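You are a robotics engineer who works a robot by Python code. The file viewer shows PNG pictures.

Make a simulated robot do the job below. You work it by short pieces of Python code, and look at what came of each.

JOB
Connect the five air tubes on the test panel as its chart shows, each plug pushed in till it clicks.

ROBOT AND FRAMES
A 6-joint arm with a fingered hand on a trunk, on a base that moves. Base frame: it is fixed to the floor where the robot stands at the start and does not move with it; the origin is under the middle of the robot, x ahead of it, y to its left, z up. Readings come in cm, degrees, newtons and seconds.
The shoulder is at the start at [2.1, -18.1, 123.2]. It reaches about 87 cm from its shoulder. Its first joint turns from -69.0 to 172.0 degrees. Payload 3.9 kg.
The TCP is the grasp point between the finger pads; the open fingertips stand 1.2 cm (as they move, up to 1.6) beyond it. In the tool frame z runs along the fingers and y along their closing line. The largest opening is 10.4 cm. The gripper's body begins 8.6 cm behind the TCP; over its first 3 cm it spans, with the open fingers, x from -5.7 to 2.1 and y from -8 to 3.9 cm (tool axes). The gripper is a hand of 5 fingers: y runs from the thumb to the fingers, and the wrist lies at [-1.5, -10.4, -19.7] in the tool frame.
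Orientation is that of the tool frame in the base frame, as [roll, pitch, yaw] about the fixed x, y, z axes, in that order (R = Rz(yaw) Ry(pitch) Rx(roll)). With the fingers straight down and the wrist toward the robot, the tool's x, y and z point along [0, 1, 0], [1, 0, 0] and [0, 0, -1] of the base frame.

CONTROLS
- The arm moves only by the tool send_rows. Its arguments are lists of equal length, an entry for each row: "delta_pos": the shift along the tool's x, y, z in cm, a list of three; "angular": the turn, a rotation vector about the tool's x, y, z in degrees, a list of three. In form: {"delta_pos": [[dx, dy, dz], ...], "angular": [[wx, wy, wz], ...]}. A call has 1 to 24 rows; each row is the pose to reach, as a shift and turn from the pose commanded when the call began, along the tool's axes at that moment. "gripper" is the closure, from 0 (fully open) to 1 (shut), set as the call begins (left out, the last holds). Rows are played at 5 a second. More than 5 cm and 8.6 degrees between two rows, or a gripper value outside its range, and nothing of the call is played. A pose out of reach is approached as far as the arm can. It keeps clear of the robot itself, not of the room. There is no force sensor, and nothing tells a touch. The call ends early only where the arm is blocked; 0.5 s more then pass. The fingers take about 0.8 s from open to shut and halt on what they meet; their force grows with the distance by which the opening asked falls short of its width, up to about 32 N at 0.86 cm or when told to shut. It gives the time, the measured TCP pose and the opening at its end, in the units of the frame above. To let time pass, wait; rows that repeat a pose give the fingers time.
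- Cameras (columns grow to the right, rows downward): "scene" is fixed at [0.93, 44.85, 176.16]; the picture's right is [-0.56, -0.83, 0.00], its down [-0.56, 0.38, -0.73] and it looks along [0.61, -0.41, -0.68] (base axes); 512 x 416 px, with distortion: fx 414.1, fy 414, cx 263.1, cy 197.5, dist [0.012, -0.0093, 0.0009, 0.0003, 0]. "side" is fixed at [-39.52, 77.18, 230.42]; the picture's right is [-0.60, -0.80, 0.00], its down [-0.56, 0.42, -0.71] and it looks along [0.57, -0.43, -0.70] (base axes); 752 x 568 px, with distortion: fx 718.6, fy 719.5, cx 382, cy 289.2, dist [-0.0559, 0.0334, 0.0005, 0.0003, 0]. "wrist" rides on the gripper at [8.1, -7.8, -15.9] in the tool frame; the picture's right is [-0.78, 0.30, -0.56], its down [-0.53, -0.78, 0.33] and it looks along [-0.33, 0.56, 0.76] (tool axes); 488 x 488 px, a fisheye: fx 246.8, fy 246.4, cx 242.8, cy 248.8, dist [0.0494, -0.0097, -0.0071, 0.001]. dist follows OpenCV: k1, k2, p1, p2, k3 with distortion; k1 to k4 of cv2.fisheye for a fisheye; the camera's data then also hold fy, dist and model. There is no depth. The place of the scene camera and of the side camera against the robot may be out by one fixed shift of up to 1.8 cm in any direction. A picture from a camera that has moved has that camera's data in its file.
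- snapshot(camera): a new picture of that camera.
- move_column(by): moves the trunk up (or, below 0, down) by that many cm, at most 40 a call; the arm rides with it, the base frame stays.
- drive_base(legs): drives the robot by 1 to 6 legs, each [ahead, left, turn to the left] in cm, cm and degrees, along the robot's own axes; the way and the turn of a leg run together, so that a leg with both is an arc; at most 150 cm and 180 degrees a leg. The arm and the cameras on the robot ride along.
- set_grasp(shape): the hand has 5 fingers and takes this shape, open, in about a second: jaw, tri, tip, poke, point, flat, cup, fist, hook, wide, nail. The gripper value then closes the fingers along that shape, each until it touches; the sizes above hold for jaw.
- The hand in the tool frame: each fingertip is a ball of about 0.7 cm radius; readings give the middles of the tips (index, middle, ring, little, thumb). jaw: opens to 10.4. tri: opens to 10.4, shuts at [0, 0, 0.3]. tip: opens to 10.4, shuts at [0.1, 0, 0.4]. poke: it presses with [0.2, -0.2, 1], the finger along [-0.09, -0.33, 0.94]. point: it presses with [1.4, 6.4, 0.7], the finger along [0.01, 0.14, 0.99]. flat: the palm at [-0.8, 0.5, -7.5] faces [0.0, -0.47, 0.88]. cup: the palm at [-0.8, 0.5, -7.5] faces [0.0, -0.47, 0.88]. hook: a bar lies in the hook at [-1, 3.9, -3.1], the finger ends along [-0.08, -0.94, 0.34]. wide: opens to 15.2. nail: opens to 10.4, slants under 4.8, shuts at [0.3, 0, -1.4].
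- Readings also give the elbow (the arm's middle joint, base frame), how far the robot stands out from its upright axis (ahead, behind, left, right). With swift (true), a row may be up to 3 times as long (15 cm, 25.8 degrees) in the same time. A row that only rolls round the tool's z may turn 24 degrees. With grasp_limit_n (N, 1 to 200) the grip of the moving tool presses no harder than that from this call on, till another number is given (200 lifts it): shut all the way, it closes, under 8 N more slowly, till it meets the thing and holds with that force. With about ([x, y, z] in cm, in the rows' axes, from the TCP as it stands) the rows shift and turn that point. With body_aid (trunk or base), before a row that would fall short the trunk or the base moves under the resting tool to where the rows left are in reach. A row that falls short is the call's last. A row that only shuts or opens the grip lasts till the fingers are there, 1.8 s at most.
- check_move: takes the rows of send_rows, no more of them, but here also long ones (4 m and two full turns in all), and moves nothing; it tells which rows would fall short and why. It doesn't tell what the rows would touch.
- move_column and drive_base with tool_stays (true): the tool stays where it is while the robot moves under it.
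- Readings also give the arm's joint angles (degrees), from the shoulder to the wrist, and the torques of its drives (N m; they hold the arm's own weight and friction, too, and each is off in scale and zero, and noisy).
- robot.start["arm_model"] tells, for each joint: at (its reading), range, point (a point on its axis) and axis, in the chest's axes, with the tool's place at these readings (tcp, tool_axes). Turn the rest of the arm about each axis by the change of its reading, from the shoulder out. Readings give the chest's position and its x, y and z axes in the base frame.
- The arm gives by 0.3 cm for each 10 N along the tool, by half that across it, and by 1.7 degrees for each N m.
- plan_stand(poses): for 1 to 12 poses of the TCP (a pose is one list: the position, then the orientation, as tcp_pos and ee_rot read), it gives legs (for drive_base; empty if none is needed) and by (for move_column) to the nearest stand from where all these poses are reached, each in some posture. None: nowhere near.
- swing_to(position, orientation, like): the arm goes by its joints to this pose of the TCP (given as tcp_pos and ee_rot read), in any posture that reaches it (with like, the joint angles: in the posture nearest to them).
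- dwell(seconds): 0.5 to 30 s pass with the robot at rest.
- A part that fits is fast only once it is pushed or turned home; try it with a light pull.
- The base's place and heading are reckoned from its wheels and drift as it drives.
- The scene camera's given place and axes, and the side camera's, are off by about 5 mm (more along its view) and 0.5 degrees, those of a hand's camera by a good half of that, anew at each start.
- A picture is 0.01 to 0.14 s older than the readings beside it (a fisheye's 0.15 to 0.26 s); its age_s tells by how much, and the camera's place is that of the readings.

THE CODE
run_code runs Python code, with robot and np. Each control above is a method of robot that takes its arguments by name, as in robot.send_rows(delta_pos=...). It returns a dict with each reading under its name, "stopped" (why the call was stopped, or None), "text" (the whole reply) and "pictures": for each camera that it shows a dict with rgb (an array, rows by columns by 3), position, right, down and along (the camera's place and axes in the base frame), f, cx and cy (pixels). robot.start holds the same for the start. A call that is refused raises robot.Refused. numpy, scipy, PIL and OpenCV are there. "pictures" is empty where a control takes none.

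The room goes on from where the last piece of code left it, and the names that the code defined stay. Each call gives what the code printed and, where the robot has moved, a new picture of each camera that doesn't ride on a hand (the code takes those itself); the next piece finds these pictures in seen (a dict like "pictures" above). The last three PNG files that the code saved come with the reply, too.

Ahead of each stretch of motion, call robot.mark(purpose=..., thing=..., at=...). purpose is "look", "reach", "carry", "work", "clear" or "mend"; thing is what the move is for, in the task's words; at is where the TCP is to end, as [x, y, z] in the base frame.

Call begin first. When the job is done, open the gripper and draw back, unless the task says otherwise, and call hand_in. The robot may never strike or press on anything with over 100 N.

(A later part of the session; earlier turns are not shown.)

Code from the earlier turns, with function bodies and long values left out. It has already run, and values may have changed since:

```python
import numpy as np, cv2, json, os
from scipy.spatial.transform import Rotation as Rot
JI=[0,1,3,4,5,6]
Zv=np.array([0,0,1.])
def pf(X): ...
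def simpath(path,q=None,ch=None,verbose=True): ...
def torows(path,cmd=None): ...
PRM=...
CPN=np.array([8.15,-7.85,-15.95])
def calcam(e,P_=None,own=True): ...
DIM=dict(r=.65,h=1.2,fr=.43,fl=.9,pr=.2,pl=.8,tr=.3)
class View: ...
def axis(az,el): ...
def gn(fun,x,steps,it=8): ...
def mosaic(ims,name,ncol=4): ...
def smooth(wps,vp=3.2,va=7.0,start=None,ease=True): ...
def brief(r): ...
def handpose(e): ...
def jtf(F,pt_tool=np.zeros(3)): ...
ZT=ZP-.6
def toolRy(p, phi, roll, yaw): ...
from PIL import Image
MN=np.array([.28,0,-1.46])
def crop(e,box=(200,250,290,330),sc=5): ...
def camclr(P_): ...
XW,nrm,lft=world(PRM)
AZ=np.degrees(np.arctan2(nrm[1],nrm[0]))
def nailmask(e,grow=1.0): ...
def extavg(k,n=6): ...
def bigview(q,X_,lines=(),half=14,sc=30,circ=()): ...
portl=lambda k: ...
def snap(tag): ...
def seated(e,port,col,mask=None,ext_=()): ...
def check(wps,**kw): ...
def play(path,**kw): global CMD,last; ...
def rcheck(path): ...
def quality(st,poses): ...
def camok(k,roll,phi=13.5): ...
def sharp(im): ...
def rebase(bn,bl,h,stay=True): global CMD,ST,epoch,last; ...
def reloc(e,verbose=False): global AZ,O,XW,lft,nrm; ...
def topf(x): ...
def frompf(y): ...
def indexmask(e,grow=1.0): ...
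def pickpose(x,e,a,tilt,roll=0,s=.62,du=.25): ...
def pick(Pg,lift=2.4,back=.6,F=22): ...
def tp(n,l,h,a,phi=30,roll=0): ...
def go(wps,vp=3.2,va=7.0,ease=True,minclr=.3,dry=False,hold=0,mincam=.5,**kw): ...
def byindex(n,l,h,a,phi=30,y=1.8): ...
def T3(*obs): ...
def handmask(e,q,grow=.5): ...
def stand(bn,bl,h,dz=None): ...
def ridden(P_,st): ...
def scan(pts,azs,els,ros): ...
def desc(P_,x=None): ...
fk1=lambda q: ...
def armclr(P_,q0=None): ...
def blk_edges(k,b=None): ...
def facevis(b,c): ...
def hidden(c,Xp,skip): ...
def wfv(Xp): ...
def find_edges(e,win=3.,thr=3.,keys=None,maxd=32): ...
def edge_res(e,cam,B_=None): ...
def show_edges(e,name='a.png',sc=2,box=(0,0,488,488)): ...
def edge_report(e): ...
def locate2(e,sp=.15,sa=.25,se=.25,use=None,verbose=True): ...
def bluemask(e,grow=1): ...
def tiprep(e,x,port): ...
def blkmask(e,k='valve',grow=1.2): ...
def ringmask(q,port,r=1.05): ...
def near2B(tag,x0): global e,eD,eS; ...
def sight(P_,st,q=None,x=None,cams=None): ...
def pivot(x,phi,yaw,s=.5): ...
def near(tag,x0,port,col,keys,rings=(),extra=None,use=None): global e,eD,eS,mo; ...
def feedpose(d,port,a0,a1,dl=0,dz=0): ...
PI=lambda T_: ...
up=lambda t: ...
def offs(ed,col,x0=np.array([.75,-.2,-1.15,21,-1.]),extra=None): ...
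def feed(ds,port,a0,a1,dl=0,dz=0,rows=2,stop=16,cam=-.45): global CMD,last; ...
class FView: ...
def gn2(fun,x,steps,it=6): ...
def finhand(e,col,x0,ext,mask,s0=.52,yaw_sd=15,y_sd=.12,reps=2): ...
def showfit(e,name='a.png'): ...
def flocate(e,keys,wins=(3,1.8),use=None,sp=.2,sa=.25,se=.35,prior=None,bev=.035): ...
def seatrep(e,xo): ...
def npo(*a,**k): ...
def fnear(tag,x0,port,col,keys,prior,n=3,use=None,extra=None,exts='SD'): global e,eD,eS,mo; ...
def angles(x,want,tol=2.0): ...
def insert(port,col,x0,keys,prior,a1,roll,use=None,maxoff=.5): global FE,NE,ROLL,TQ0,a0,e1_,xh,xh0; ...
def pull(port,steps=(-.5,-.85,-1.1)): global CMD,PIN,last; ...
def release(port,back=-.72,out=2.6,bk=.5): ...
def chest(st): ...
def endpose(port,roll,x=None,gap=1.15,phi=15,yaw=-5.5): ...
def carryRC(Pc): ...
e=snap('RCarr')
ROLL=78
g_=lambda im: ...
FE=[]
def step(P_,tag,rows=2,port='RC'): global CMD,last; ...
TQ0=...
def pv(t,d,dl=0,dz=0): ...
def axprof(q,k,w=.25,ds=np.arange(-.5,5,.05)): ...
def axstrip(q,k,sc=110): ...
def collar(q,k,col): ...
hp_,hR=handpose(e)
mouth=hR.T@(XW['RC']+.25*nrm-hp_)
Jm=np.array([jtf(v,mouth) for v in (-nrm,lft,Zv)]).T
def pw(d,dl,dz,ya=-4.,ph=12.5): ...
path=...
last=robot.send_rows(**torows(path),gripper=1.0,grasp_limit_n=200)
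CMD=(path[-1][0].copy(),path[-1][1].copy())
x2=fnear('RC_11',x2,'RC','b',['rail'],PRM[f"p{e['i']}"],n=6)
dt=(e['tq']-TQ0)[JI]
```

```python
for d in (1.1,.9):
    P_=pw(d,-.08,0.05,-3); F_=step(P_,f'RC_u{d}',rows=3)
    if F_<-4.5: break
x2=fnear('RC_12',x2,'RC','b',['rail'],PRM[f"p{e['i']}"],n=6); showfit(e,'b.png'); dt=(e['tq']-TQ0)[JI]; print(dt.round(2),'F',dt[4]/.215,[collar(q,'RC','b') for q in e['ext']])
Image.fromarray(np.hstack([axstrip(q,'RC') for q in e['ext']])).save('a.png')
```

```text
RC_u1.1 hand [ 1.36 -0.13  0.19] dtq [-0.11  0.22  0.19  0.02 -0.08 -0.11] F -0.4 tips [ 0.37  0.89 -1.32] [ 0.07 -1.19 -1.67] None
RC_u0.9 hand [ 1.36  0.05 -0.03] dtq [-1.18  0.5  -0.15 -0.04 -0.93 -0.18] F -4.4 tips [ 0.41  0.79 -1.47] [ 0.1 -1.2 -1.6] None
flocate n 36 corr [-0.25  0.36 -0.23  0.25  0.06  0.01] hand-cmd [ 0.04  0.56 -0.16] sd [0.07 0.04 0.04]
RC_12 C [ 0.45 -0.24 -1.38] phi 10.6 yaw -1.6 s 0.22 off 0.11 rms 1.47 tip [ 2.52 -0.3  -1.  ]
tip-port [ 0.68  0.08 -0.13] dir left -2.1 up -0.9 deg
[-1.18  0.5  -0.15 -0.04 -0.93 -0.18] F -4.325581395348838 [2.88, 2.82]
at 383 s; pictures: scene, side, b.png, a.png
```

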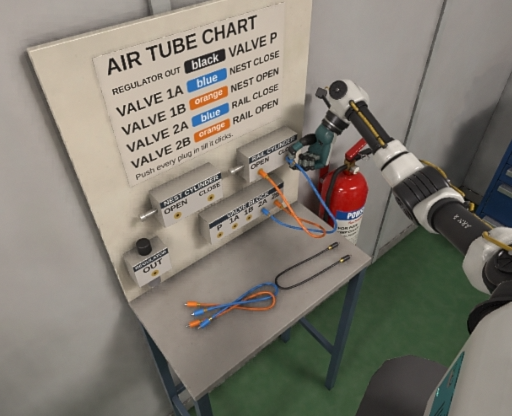

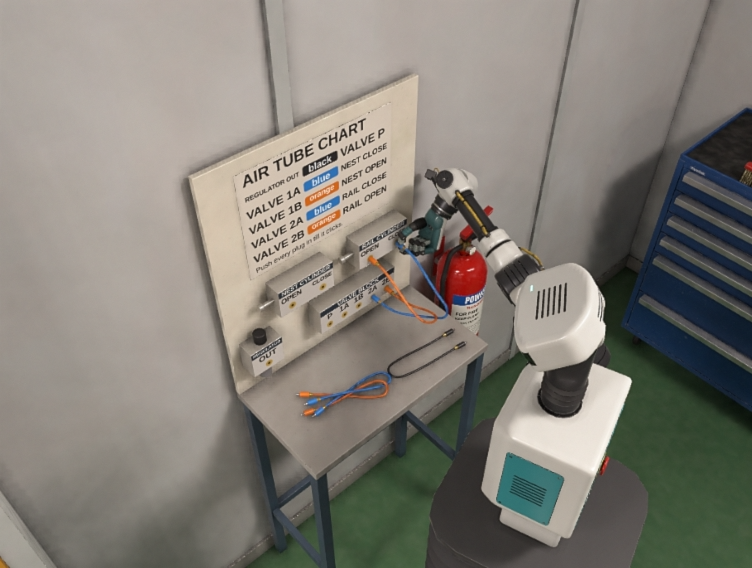

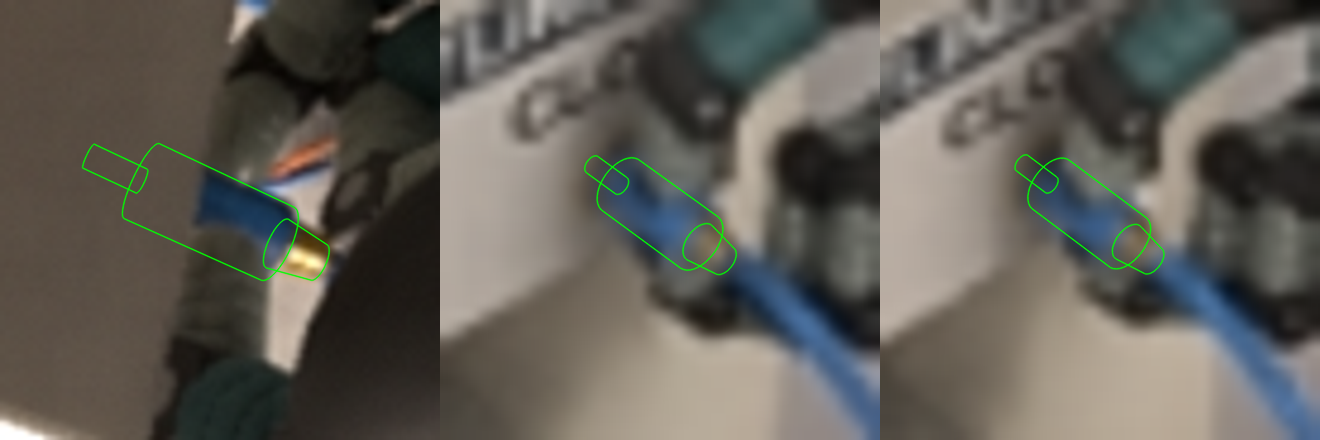

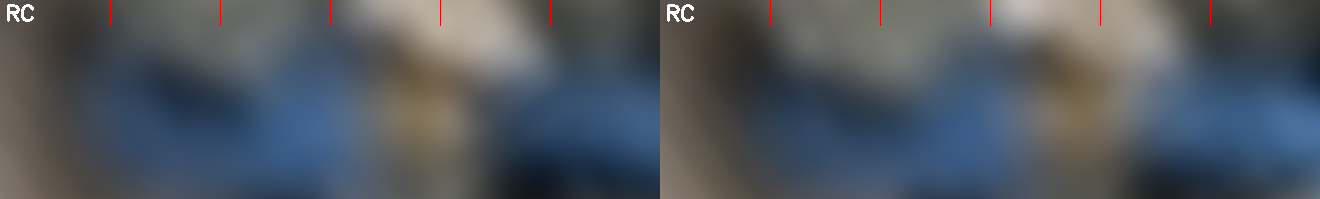

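```python
PIN=pw(1.2,-.08,.05,-3)
release('RC',back=0,out=3.0,bk=1.6)
play([CMD])
Sx=extavg('S',10); Dx=extavg('D',10)
for k,c in (('2A','b'),('2B','o'),('RO','o'),('RC','b')): print(k,[collar(q,k,c) for q in (Sx,Dx)])
Image.fromarray(np.vstack([np.hstack([axstrip(q,k) for q in (Sx,Dx)]) for k in ('2A','2B','RO','RC')])).save('a.png')
e=snap('RC_rel'); Image.fromarray(g_(cv2.resize(e['rgb'],None,fx=2,fy=2,interpolation=cv2.INTER_CUBIC))).save('b.png')
```

```text
t 383.8 stop None tcp [ 66.8   -6.39 111.  ] err(n,l,z) [-0.11  0.07  0.04] rot err [-0.36  0.04 -0.  ] gap 0.41 tips [0.38, 0.8, -1.37] [-0.02, -1.25, -1.6]
   q [48.9, 48.7, 0.0, 54.0, 73.5, -103.8, 105.9] tq [14.86, 10.55, 0.85, 5.62, -0.24, 0.01, 0.04]
t 385.1 stop None tcp [ 66.83  -6.41 111.04] err(n,l,z) [-0.08  0.05  0.08] rot err [-0.36  0.04 -0.1 ] gap 2.64 tips [0.17, 1.95, -1.39] [0.23, -2.16, -1.47]
   q [48.8, 48.7, 0.0, 54.2, 73.6, -103.8, 106.1] tq [14.2, 9.58, 0.95, 5.98, 0.04, 0.1, 0.13]
t 386.3 stop None tcp [ 64.95  -9.38 111.74] err(n,l,z) [-0.01  0.14  0.14] rot err [-0.27 -0.07 -0.  ] gap 2.52 tips [0.17, 1.95, -1.39] [0.22, -1.96, -1.49]
   q [43.5, 54.4, 0.0, 58.4, 80.8, -103.6, 107.0] tq [13.06, 11.28, 0.72, 5.09, -0.07, 0.04, 0.05]
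t 386.9 stop None tcp [ 64.92  -9.4  111.74] err(n,l,z) [-0.04  0.13  0.14] rot err [-0.26  0.03 -0.  ] gap 2.52 tips [0.17, 1.95, -1.39] [0.22, -1.96, -1.49]
   q [43.4, 54.4, 0.0, 58.5, 80.9, -103.6, 107.0] tq [12.43, 12.19, 0.74, 5.81, 0.09, 0.21, 0.12]
2A [2.79, 2.76]
2B [2.95, 2.85]
RO [2.87, 2.92]
RC [3.05, 2.99]
at 387 s; pictures: scene, side, a.png, b.png
```

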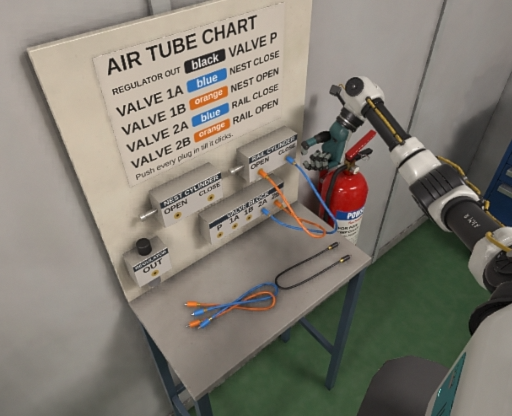

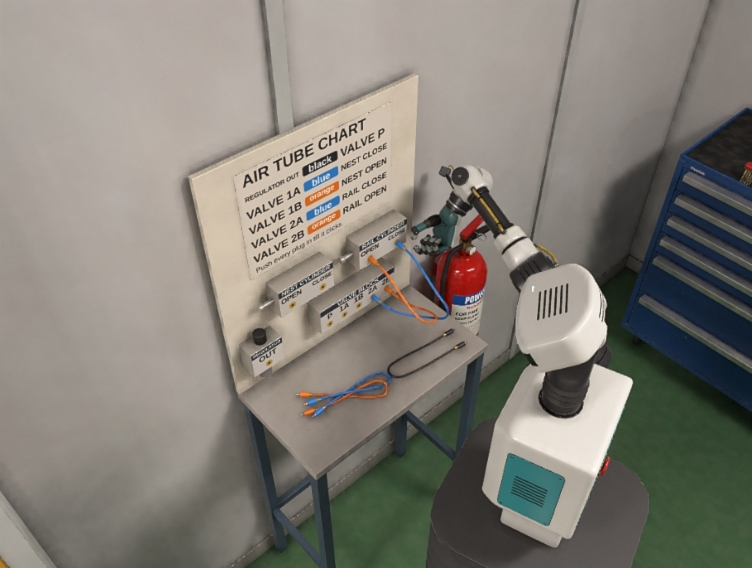

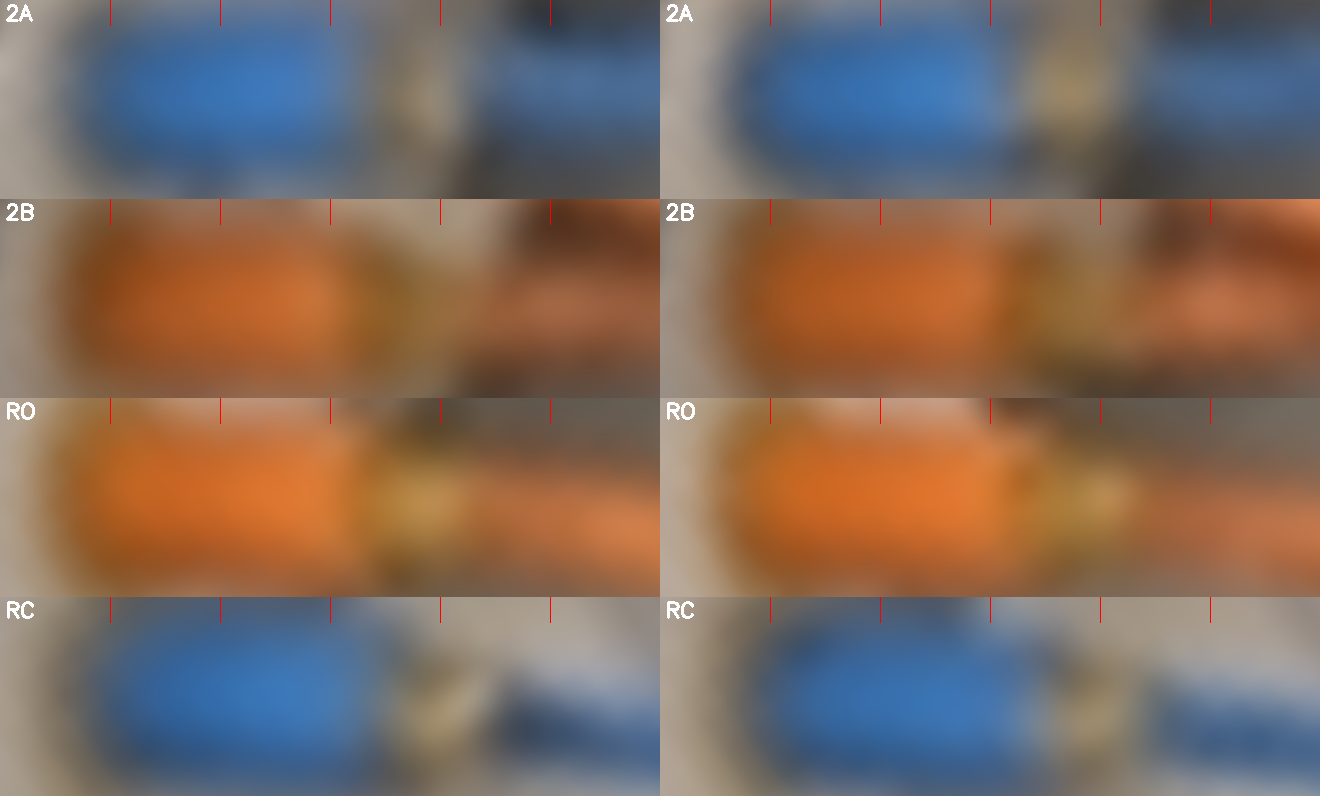

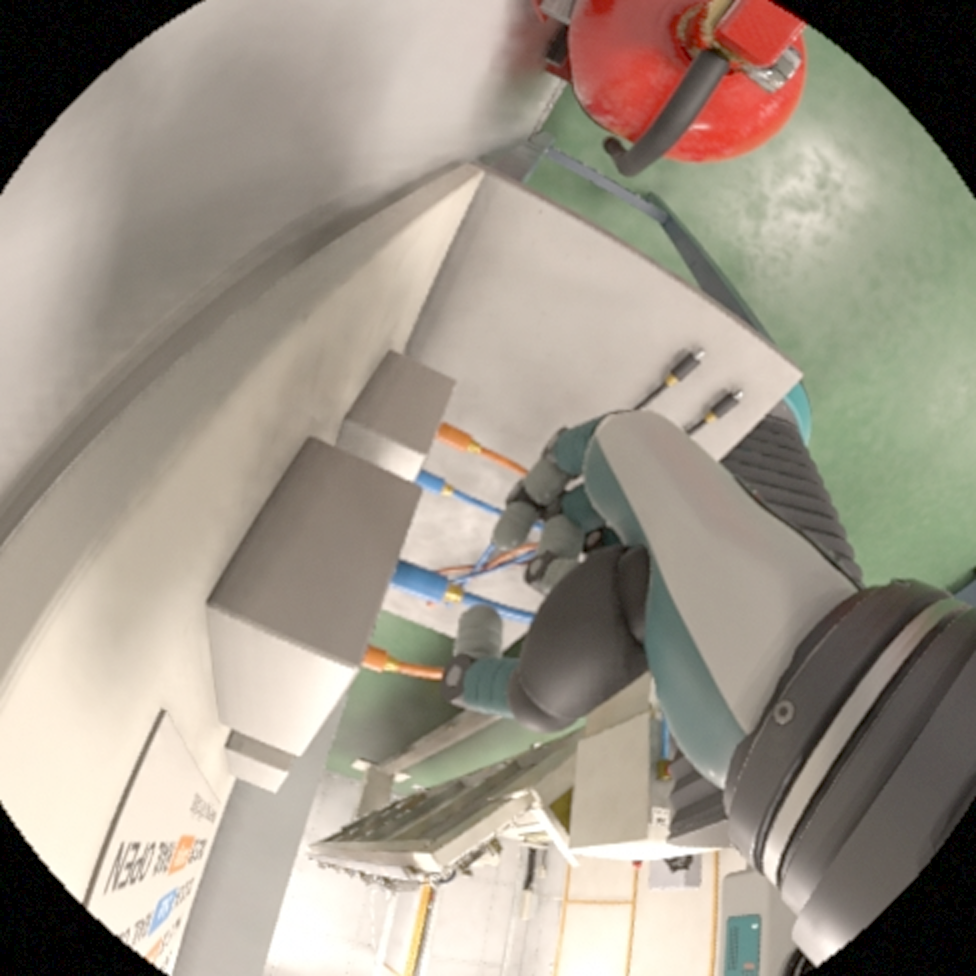

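```python
print(pf(calcam(e)['position'])-[0,0,ZT])
g0=CMD[0]+CMD[1]@MN; R_=toolRy(nrm,24,80,-3); P_=(g0-2.0*nrm-.5*lft-R_@MN,R_)
print(pf(P_[0]+P_[1]@CPN)-[0,0,ZT])
robot.mark(purpose='clear',thing='plug in port RAIL CLOSE',at=[float(v) for v in P_[0]])
go([P_],hold=2,ease=False,vp=1.5,va=5)
es=[snap('RC_look') for i in range(3)]; e=es[-1]; e['rgb']=np.mean([q['rgb'].astype(float) for q in es],0).round().astype(np.uint8); e['rings']={}
flocate(e,['rail'],prior=np.array([-.15,.35,-.3,0,0,0]))
ims=seated(e,'RC','b',mask=nailmask(e))+seated(e,'RO','o',mask=nailmask(e))
mosaic(ims,'c.png')
Image.fromarray(g_(cv2.resize(e['rgb'],None,fx=2,fy=2,interpolation=cv2.INTER_CUBIC))).save('b.png')
Image.fromarray(g_(np.hstack([bigview(e,XW[k]-1*nrm,portl(k),half=30,sc=11) for k in ('RC','RO')]))).save('a.png')
```

```text
[  1.56 -39.95  36.85]
[ -3.76 -41.48  36.29]
q_end [ 18.  69.  77. 102. -79. 121.] err 0.00 armclr 11.6 handclr 3.0 smin 3.8 maxstep 10 margin 18
rows 5 cam ('wall', np.float64(6.45))
t 388.2 stop None tcp [ 63.2  -10.24 111.76] err(n,l,z) [-0.13  0.    0.12] rot err [ 0.09 -0.1   0.29] gap 2.52 tips [0.17, 1.95, -1.39] [0.22, -1.96, -1.49]
   q [16.9, 70.4, 0.0, 78.7, 103.0, -78.5, 121.2] tq [9.56, 15.85, 0.99, 3.01, -0.23, 0.2, 0.08]
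flocate n 59 corr [ 0.06  0.53 -0.17  0.04  0.11  0.11] hand-cmd [-0.07  0.53 -0.03] sd [0.06 0.06 0.05]
RC nose-port (n,l,z) [-0.2   0.55 -0.29] dir 6.4 el -0.2
RO nose-port (n,l,z) [ 0.01 -0.28  0.15] dir -13.1 el 10.1
at 388 s; pictures: scene, side, c.png, b.png, a.png
```

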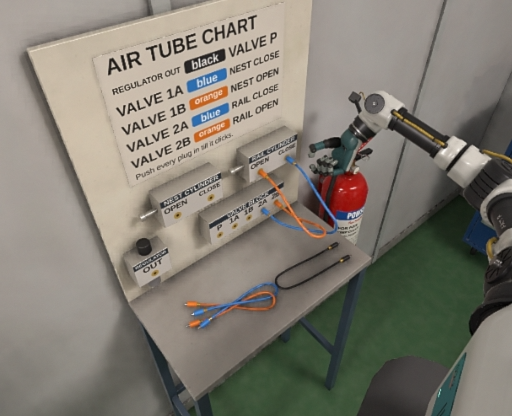

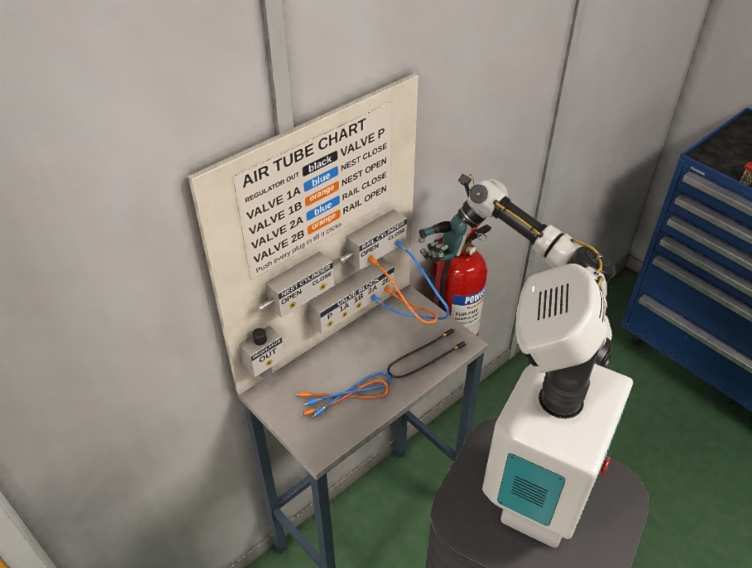

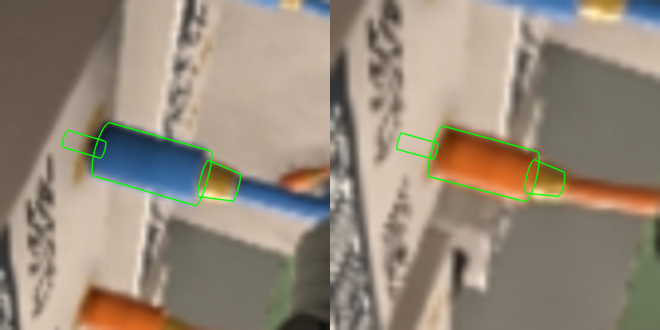

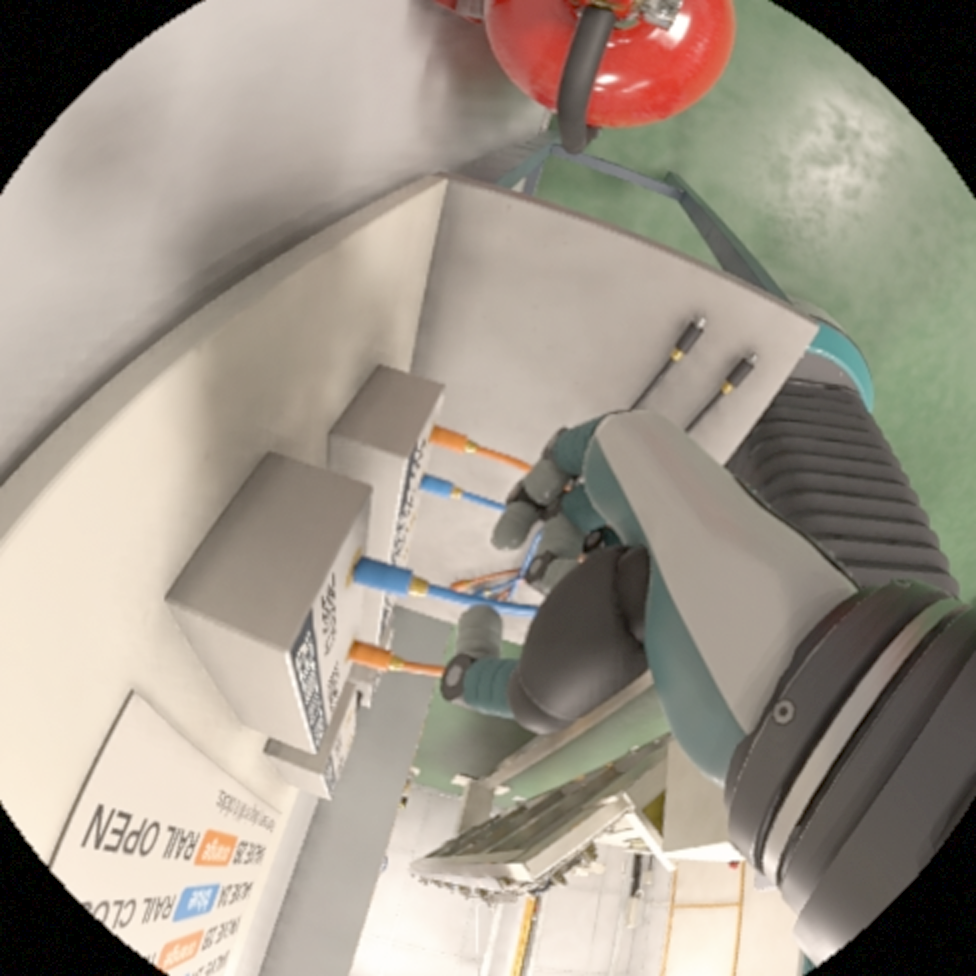

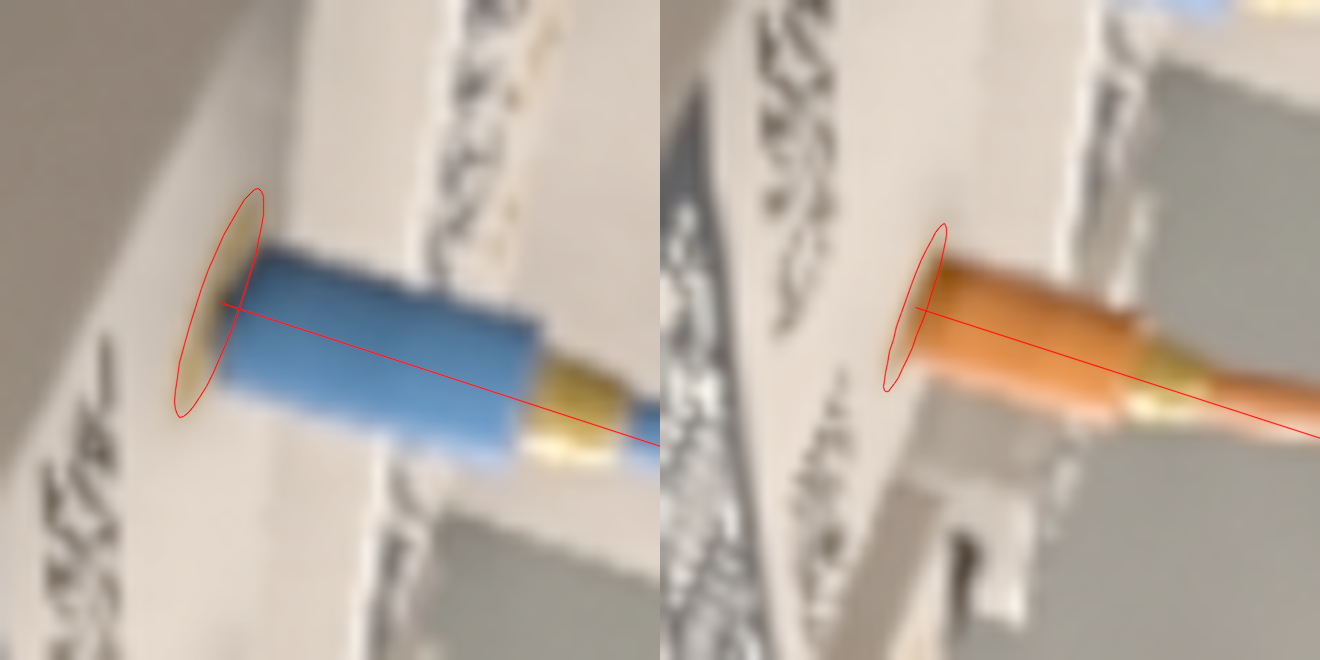

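```python
def gapfit(ents,k,col,masks=None):
    x=np.array([.05,0,0,0,0.])
    def geo(x):
        a=axis(AZ+x[3],x[4]); nose=XW[k]-x[0]*nrm+x[1]*lft+x[2]*Zv; return nose-1.2*a,a
    for rep in range(3):
        C,a=geo(x); vs=[View(calcam(q),q['rgb'],C,a,col,mask=(masks or {}).get(q['tag']),wt=.6 if 'kind' in q else 1,pad=4 if rep==0 else 3) for q in ents]
        def fun(x):
            C,a=geo(x); return np.concatenate([v.res(C,a,DIM) for v in vs]+[np.tile([x[1]/.04,x[2]/.04,x[3]/2.5,x[4]/2.5],25)])
        x,sd,rms=gn(fun,x,[.03,.03,.03,1,1],it=6)
    print(k,'gap %.2f l %.2f z %.2f az %.1f el %.1f'%tuple(x),'rms %.2f'%rms); C,a=geo(x); return [v.show(C,a,DIM) for v in vs]
ims=[]
for k,c in (('RC','b'),('RO','o'),('2A','b'),('2B','o')): ims+=gapfit([e],k,c,{e['tag']:nailmask(e)})
Sx=extavg('S',10); Dx=extavg('D',10)
for k,c in (('RC','b'),('RO','o'),('2A','b'),('2B','o')): ims+=gapfit([Sx,Dx],k,c)[:1]
mosaic(ims,'a.png')
Image.fromarray(g_(np.vstack([np.hstack([axstrip(e,k) for k in ks]) for ks in (('RC','RO'),('2A','2B'))]))).save('b.png')
```

```text
RC gap 0.22 l 0.04 z 0.02 az 3.5 el 1.5 rms 1.24
RO gap 0.02 l 0.01 z 0.02 az -0.3 el 4.8 rms 0.95
2A gap 0.04 l 0.05 z 0.06 az 0.3 el -0.6 rms 1.05
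2B gap 0.05 l 0.17 z 0.04 az -1.1 el -0.2 rms 0.82
RC gap 0.44 l 0.01 z -0.00 az -3.3 el 2.5 rms 0.53
RO gap 0.07 l -0.00 z 0.00 az -2.2 el 2.5 rms 0.58
2A gap 0.19 l -0.00 z 0.00 az 0.6 el -0.9 rms 0.47
2B gap 0.05 l 0.01 z -0.01 az -0.2 el 0.1 rms 0.80
at 388 s; pictures: a.png, b.png
```

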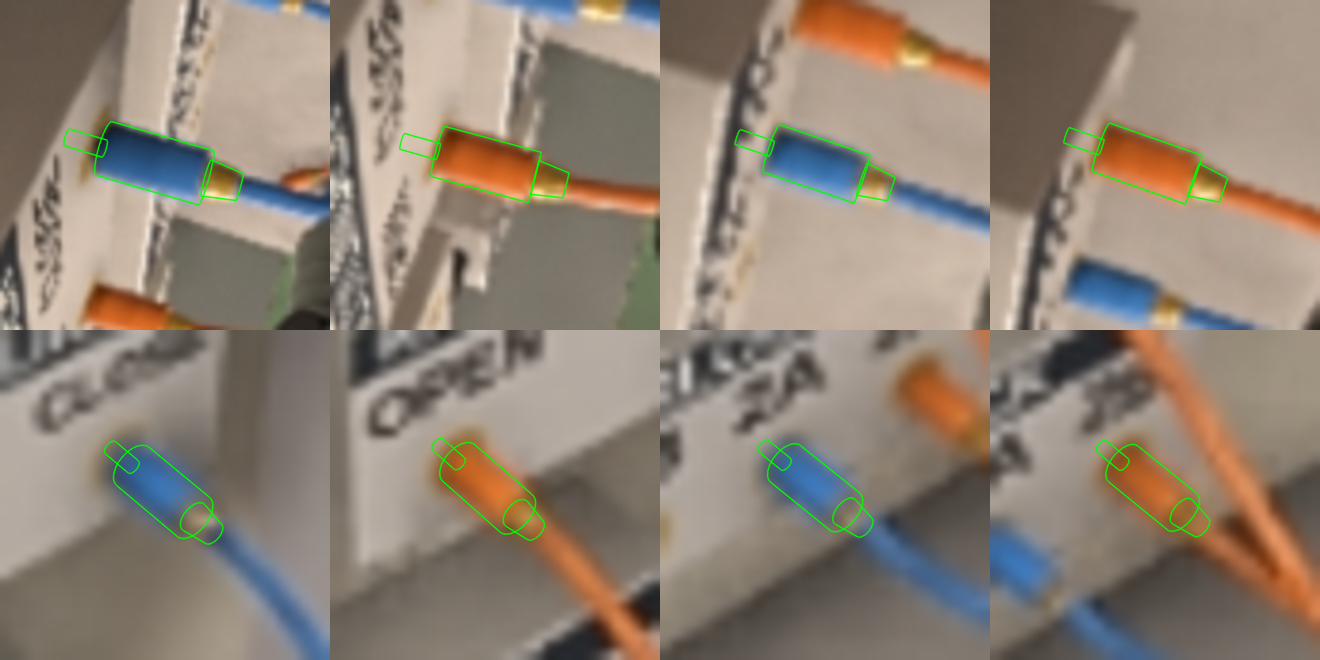

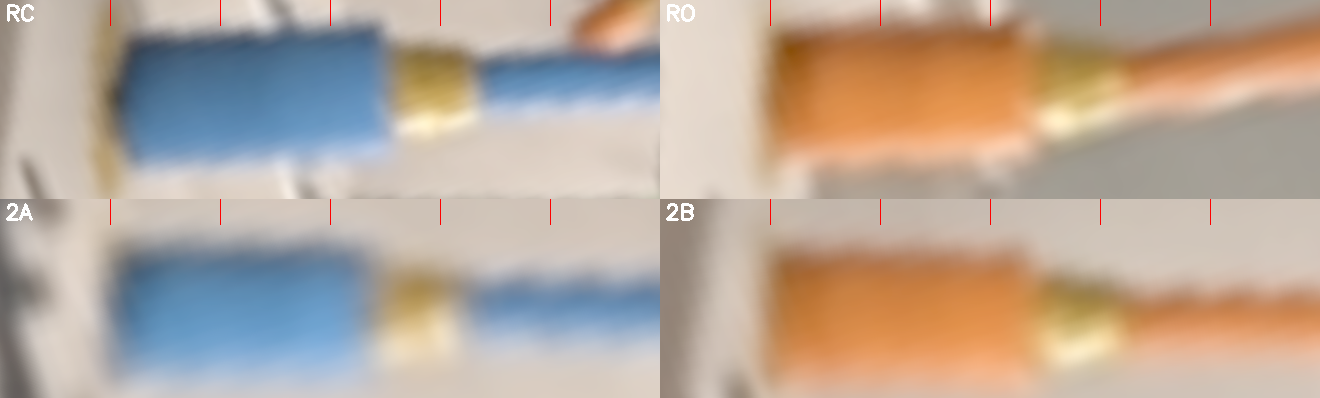

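```python
G0=pw(1.2-.68,-.08,.05,-2.5); w1=(G0[0]-2.2*G0[1][:,2]-.3*nrm,G0[1])
robot.mark(purpose='mend',thing='blue plug in port RAIL CLOSE, not yet clicked',at=[float(v) for v in G0[0]])
path=smooth([w1],1.5,5,ease=False)+smooth([G0],.9,5,start=w1,ease=False)+[G0]*2
rows,q=simpath(path); assert min(camclr(p)[1] for p in path)>.5 and rows[:,9].min()>2.5
play(path); e=snap('RC_g'); e['rings']={}; Image.fromarray(g_(crop(e,(190,240,300,330),8))).save('a.png')
flocate(e,['rail'],prior=np.array([-.1,.4,-.25,0,0,0])); hp_,hR=handpose(e); m=hp_+hR@(e['tips'][0]+e['tips'][4])/2; print('tips mid - port',pf(m)-pf(XW['RC'])); TQ0=e['tq']
```

```text
q_end [  46.   50.   56.   76. -103.  106.] err 0.00 armclr 7.7 handclr 0.2 smin 3.5 maxstep 11 margin 11
t 389.8 stop None tcp [ 66.16  -6.31 111.06] err(n,l,z) [-0.06  0.21  0.1 ] rot err [-0.06  0.08 -0.01] gap 2.52 tips [0.17, 1.95, -1.39] [0.22, -1.96, -1.49]
   q [45.4, 50.3, 0.0, 58.2, 77.1, -102.7, 107.8] tq [12.81, 11.21, 0.85, 6.01, 0.09, 0.22, 0.15]
flocate n 41 corr [-0.09  0.21 -0.3   0.2  -0.03  0.06] hand-cmd [-0.13  0.47 -0.14] sd [0.06 0.04 0.05]
tips mid - port [-2.25  0.02 -0.3 ]
at 390 s; pictures: scene, side, a.png
```

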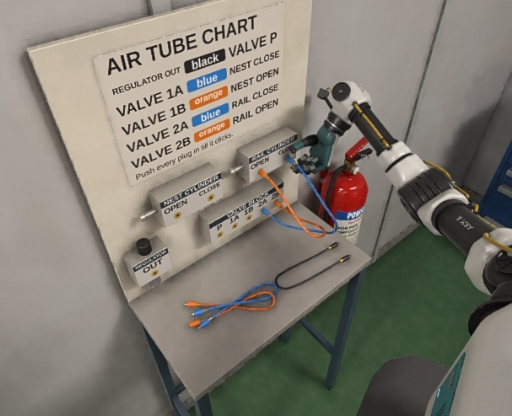

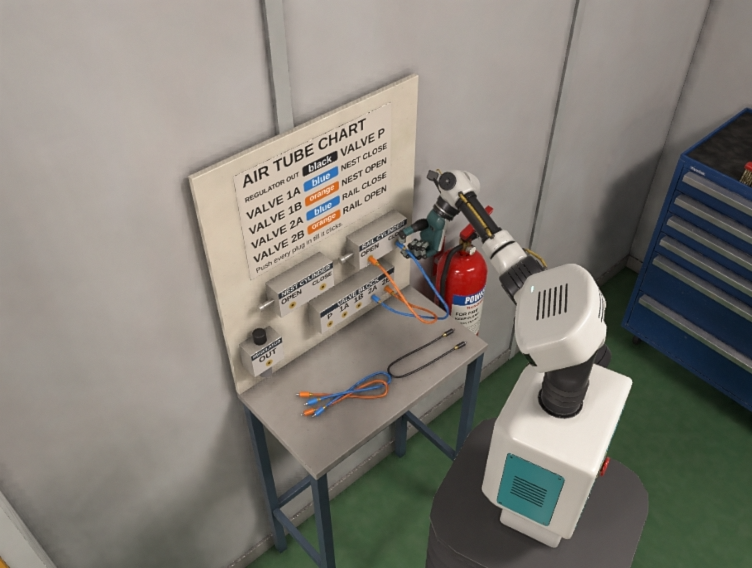

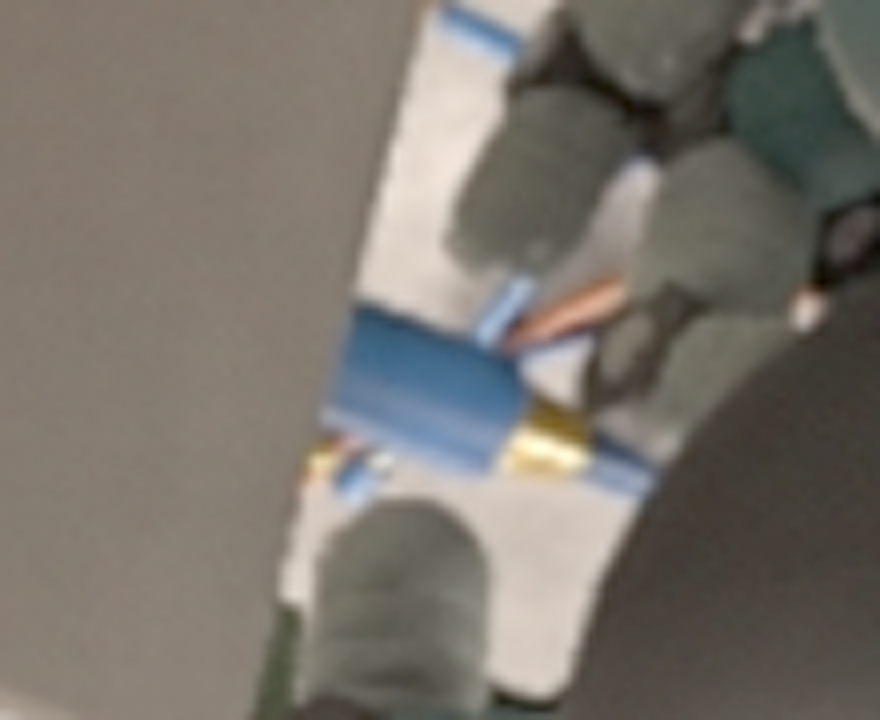

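```python
G1=(G0[0]+[0,0,.06],G0[1])
robot.mark(purpose='work',thing='blue plug into port RAIL CLOSE',at=[float(v) for v in G1[0]+.3*nrm])
play([G1]*2,gripper=1.0,grasp_limit_n=200); play([G1]*3)
TQ1=np.array(last['joint torques']); p0=pf(np.array(last['tcp_pos']))
def push(P0,ds,rows=1,stop=24,tag='pu'):
    global last,CMD
    for d in ds:
        P_=(P0[0]+d*nrm,P0[1]); assert camclr(P_)[1]>-.45; last=robot.send_rows(**torows([P_]*rows)); CMD=(P_[0].copy(),P_[1].copy())
        J=jtf(-nrm); dt=(np.array(last['joint torques'])-TQ0)[JI]; k=np.argmax(np.abs(J[3:]))+3; F_=-dt[k]/J[k]
        print('cmd %+.2f'%d,'tcp moved',(pf(np.array(last['tcp_pos']))-p0).round(2),'F %.1f'%F_,dt.round(2),last['fingertips'][0],last['fingertips'][4],last['stopped'])
        if abs(F_)>stop or last['stopped']: break
push(G1,(.5,.9,1.25))
Sx=extavg('S',4); Dx=extavg('D',4); print([collar(q,'RC','b') for q in (Sx,Dx)])
e=snap('RC_pu'); Image.fromarray(g_(crop(e,(190,240,300,330),8))).save('a.png'); Image.fromarray(np.hstack([axstrip(q,'RC') for q in (Sx,Dx)])).save('b.png')
```

```text
t 391.7 stop None tcp [ 66.09  -6.51 111.14] err(n,l,z) [-0.15  0.02  0.12] rot err [-0.08 -0.11  0.09] gap 0.42 tips [0.35, 0.9, -1.3] [0.26, -1.25, -1.54]
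   q [45.3, 50.4, 0.0, 58.3, 77.2, -102.6, 107.7] tq [11.91, 10.82, 0.71, 5.1, -0.24, 0.06, 0.2]
t 392.5 stop None tcp [ 66.09  -6.51 111.15] err(n,l,z) [-0.15  0.02  0.13] rot err [-0.08 -0.11  0.09] gap 0.41 tips [0.35, 0.9, -1.3] [0.26, -1.25, -1.54]
   q [45.3, 50.4, 0.0, 58.3, 77.2, -102.5, 107.7] tq [12.0, 10.45, 0.87, 4.93, -0.27, 0.03, 0.19]
cmd +0.50 tcp moved [0.2  0.09 0.01] F 5.7 [ 2.55 -1.22 -0.49 -0.41  1.22  0.2 ] [0.33, 0.9, -1.35] [0.22, -1.16, -1.54] None
cmd +0.90 tcp moved [ 0.46 -0.06  0.09] F 10.9 [ 3.74 -2.05 -0.03 -0.41  2.32  0.24] [0.33, 0.9, -1.35] [0.04, -1.1, -1.51] None
cmd +1.25 tcp moved [ 0.5   0.08 -0.05] F 17.3 [ 4.29 -2.5   0.42 -0.8   3.7   0.44] [0.33, 0.9, -1.35] [-0.03, -1.11, -1.47] None
[2.67, 2.63]
at 394 s; pictures: scene, side, a.png, b.png
```

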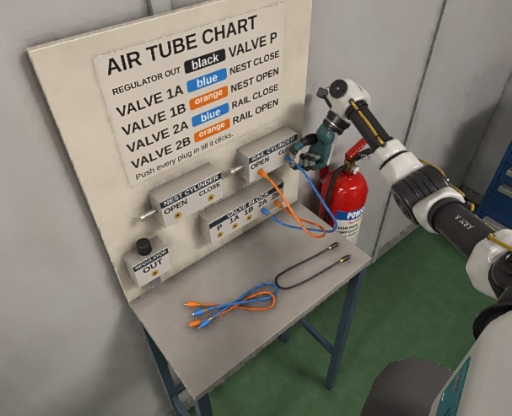

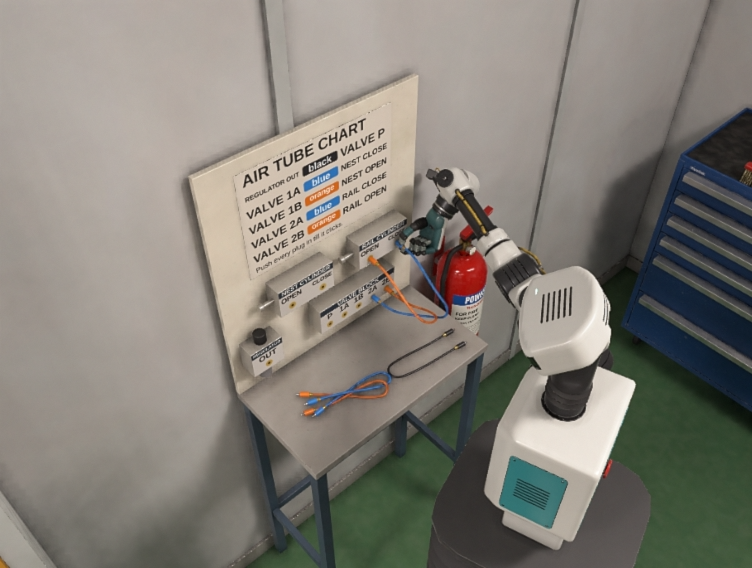

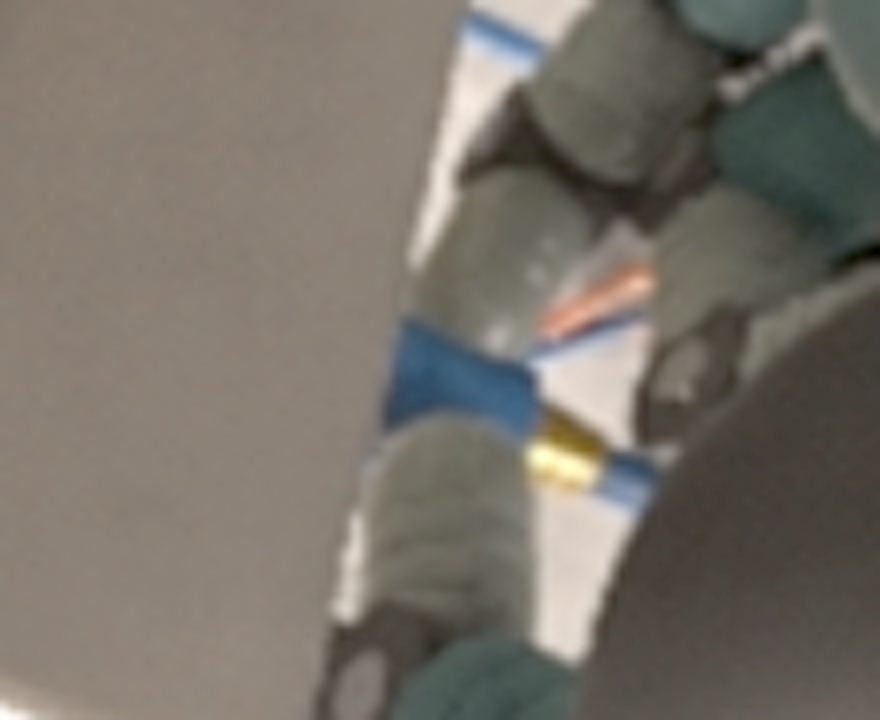

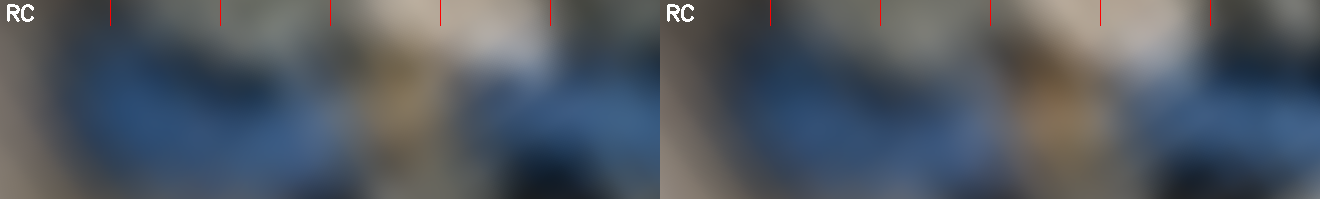

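```python
push(G1,(.4,.05,-.2),rows=2,stop=7)
Sx=extavg('S',4); Dx=extavg('D',4); print('under pull',[collar(q,'RC','b') for q in (Sx,Dx)])
PIN=(G1[0]+.3*nrm,G1[1]); P_=PIN
w1=(P_[0]-2.6*P_[1][:,2]-.8*nrm,P_[1]); g0=w1[0]+w1[1]@MN; R_=toolRy(nrm,24,78,-3); w2=(g0-2.6*nrm-1.0*lft+.5*Zv-R_@MN,R_)
robot.mark(purpose='clear',thing='plug in port RAIL CLOSE',at=[float(v) for v in w2[0]])
play([P_]); play([P_],gripper=.76,grasp_limit_n=200); play(smooth([w1,w2],1.5,6,ease=False)+[w2]*2)
es=[snap('RC_look2') for i in range(3)]; e=es[-1]; e['rgb']=np.mean([q['rgb'].astype(float) for q in es],0).round().astype(np.uint8); e['rings']={}
flocate(e,['rail'],prior=np.array([0,.45,-.2,0,0,0])); ims=[]
for k,c in (('RC','b'),('RO','o'),('2A','b'),('2B','o')): ims+=gapfit([e],k,c,{e['tag']:nailmask(e)})
Image.fromarray(g_(np.vstack([np.hstack([axstrip(e,k) for k in ks]) for ks in (('RC','RO'),('2A','2B'))]))).save('b.png')
Image.fromarray(g_(cv2.resize(e['rgb'],None,fx=2,fy=2,interpolation=cv2.INTER_CUBIC))).save('a.png')
```

```text
cmd +0.40 tcp moved [ 0.33 -0.01  0.  ] F 2.8 [ 0.2  -1.53 -0.74 -0.4   0.6   0.12] [0.46, 0.87, -1.25] [0.15, -1.25, -1.48] None
cmd +0.05 tcp moved [ 0.3   0.06 -0.05] F -3.6 [-1.21 -1.22 -0.47 -0.01 -0.77 -0.03] [0.46, 0.87, -1.25] [0.37, -1.17, -1.58] None
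cmd -0.20 tcp moved [ 0.21 -0.06 -0.04] F -8.4 [-2.65 -0.45 -1.26 -0.15 -1.78 -0.19] [0.46, 0.87, -1.25] [0.37, -1.17, -1.58] None
under pull [2.59, 2.6]
t 396.5 stop None tcp [ 66.35  -6.57 111.1 ] err(n,l,z) [-0.2  -0.06  0.08] rot err [-0.08 -0.11  0.09] gap 0.34 tips [0.46, 0.87, -1.25] [0.37, -1.17, -1.58]
   q [47.0, 49.6, 0.0, 56.2, 75.6, -103.1, 106.6] tq [13.42, 9.88, 0.74, 4.86, -0.6, 0.55, 0.19]
t 397.8 stop None tcp [ 66.44  -6.51 111.12] err(n,l,z) [-0.1  -0.01  0.1 ] rot err [-0.16  0.1   0.09] gap 2.58 tips [0.17, 2.01, -1.34] [0.16, -2.18, -1.51]
   q [46.8, 49.6, 0.0, 56.5, 75.8, -103.0, 106.9] tq [14.07, 10.25, 0.92, 5.85, 0.01, 0.04, 0.13]
t 399.3 stop None tcp [ 63.31 -10.32 112.29] err(n,l,z) [0.06 0.04 0.23] rot err [-0.14  0.09 -0.07] gap 2.52 tips [0.17, 2.01, -1.34] [0.16, -2.18, -1.51]
   q [16.5, 71.4, 0.0, 80.4, 101.6, -78.5, 122.7] tq [9.26, 16.05, 0.67, 2.86, -0.21, 0.29, 0.07]
flocate n 64 corr [-0.05  0.41 -0.26 -0.05  0.08  0.45] hand-cmd [-0.09  0.44 -0.04] sd [0.06 0.05 0.06]
RC gap 0.10 l 0.07 z 0.01 az 1.7 el 0.2 rms 1.04
RO gap 0.06 l 0.02 z 0.02 az 0.9 el 4.6 rms 1.00
2A gap 0.12 l 0.04 z 0.04 az 1.1 el -0.7 rms 1.03
2B gap 0.10 l 0.09 z 0.05 az -0.7 el -0.4 rms 0.78
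at 399 s; pictures: scene, side, b.png, a.png
```

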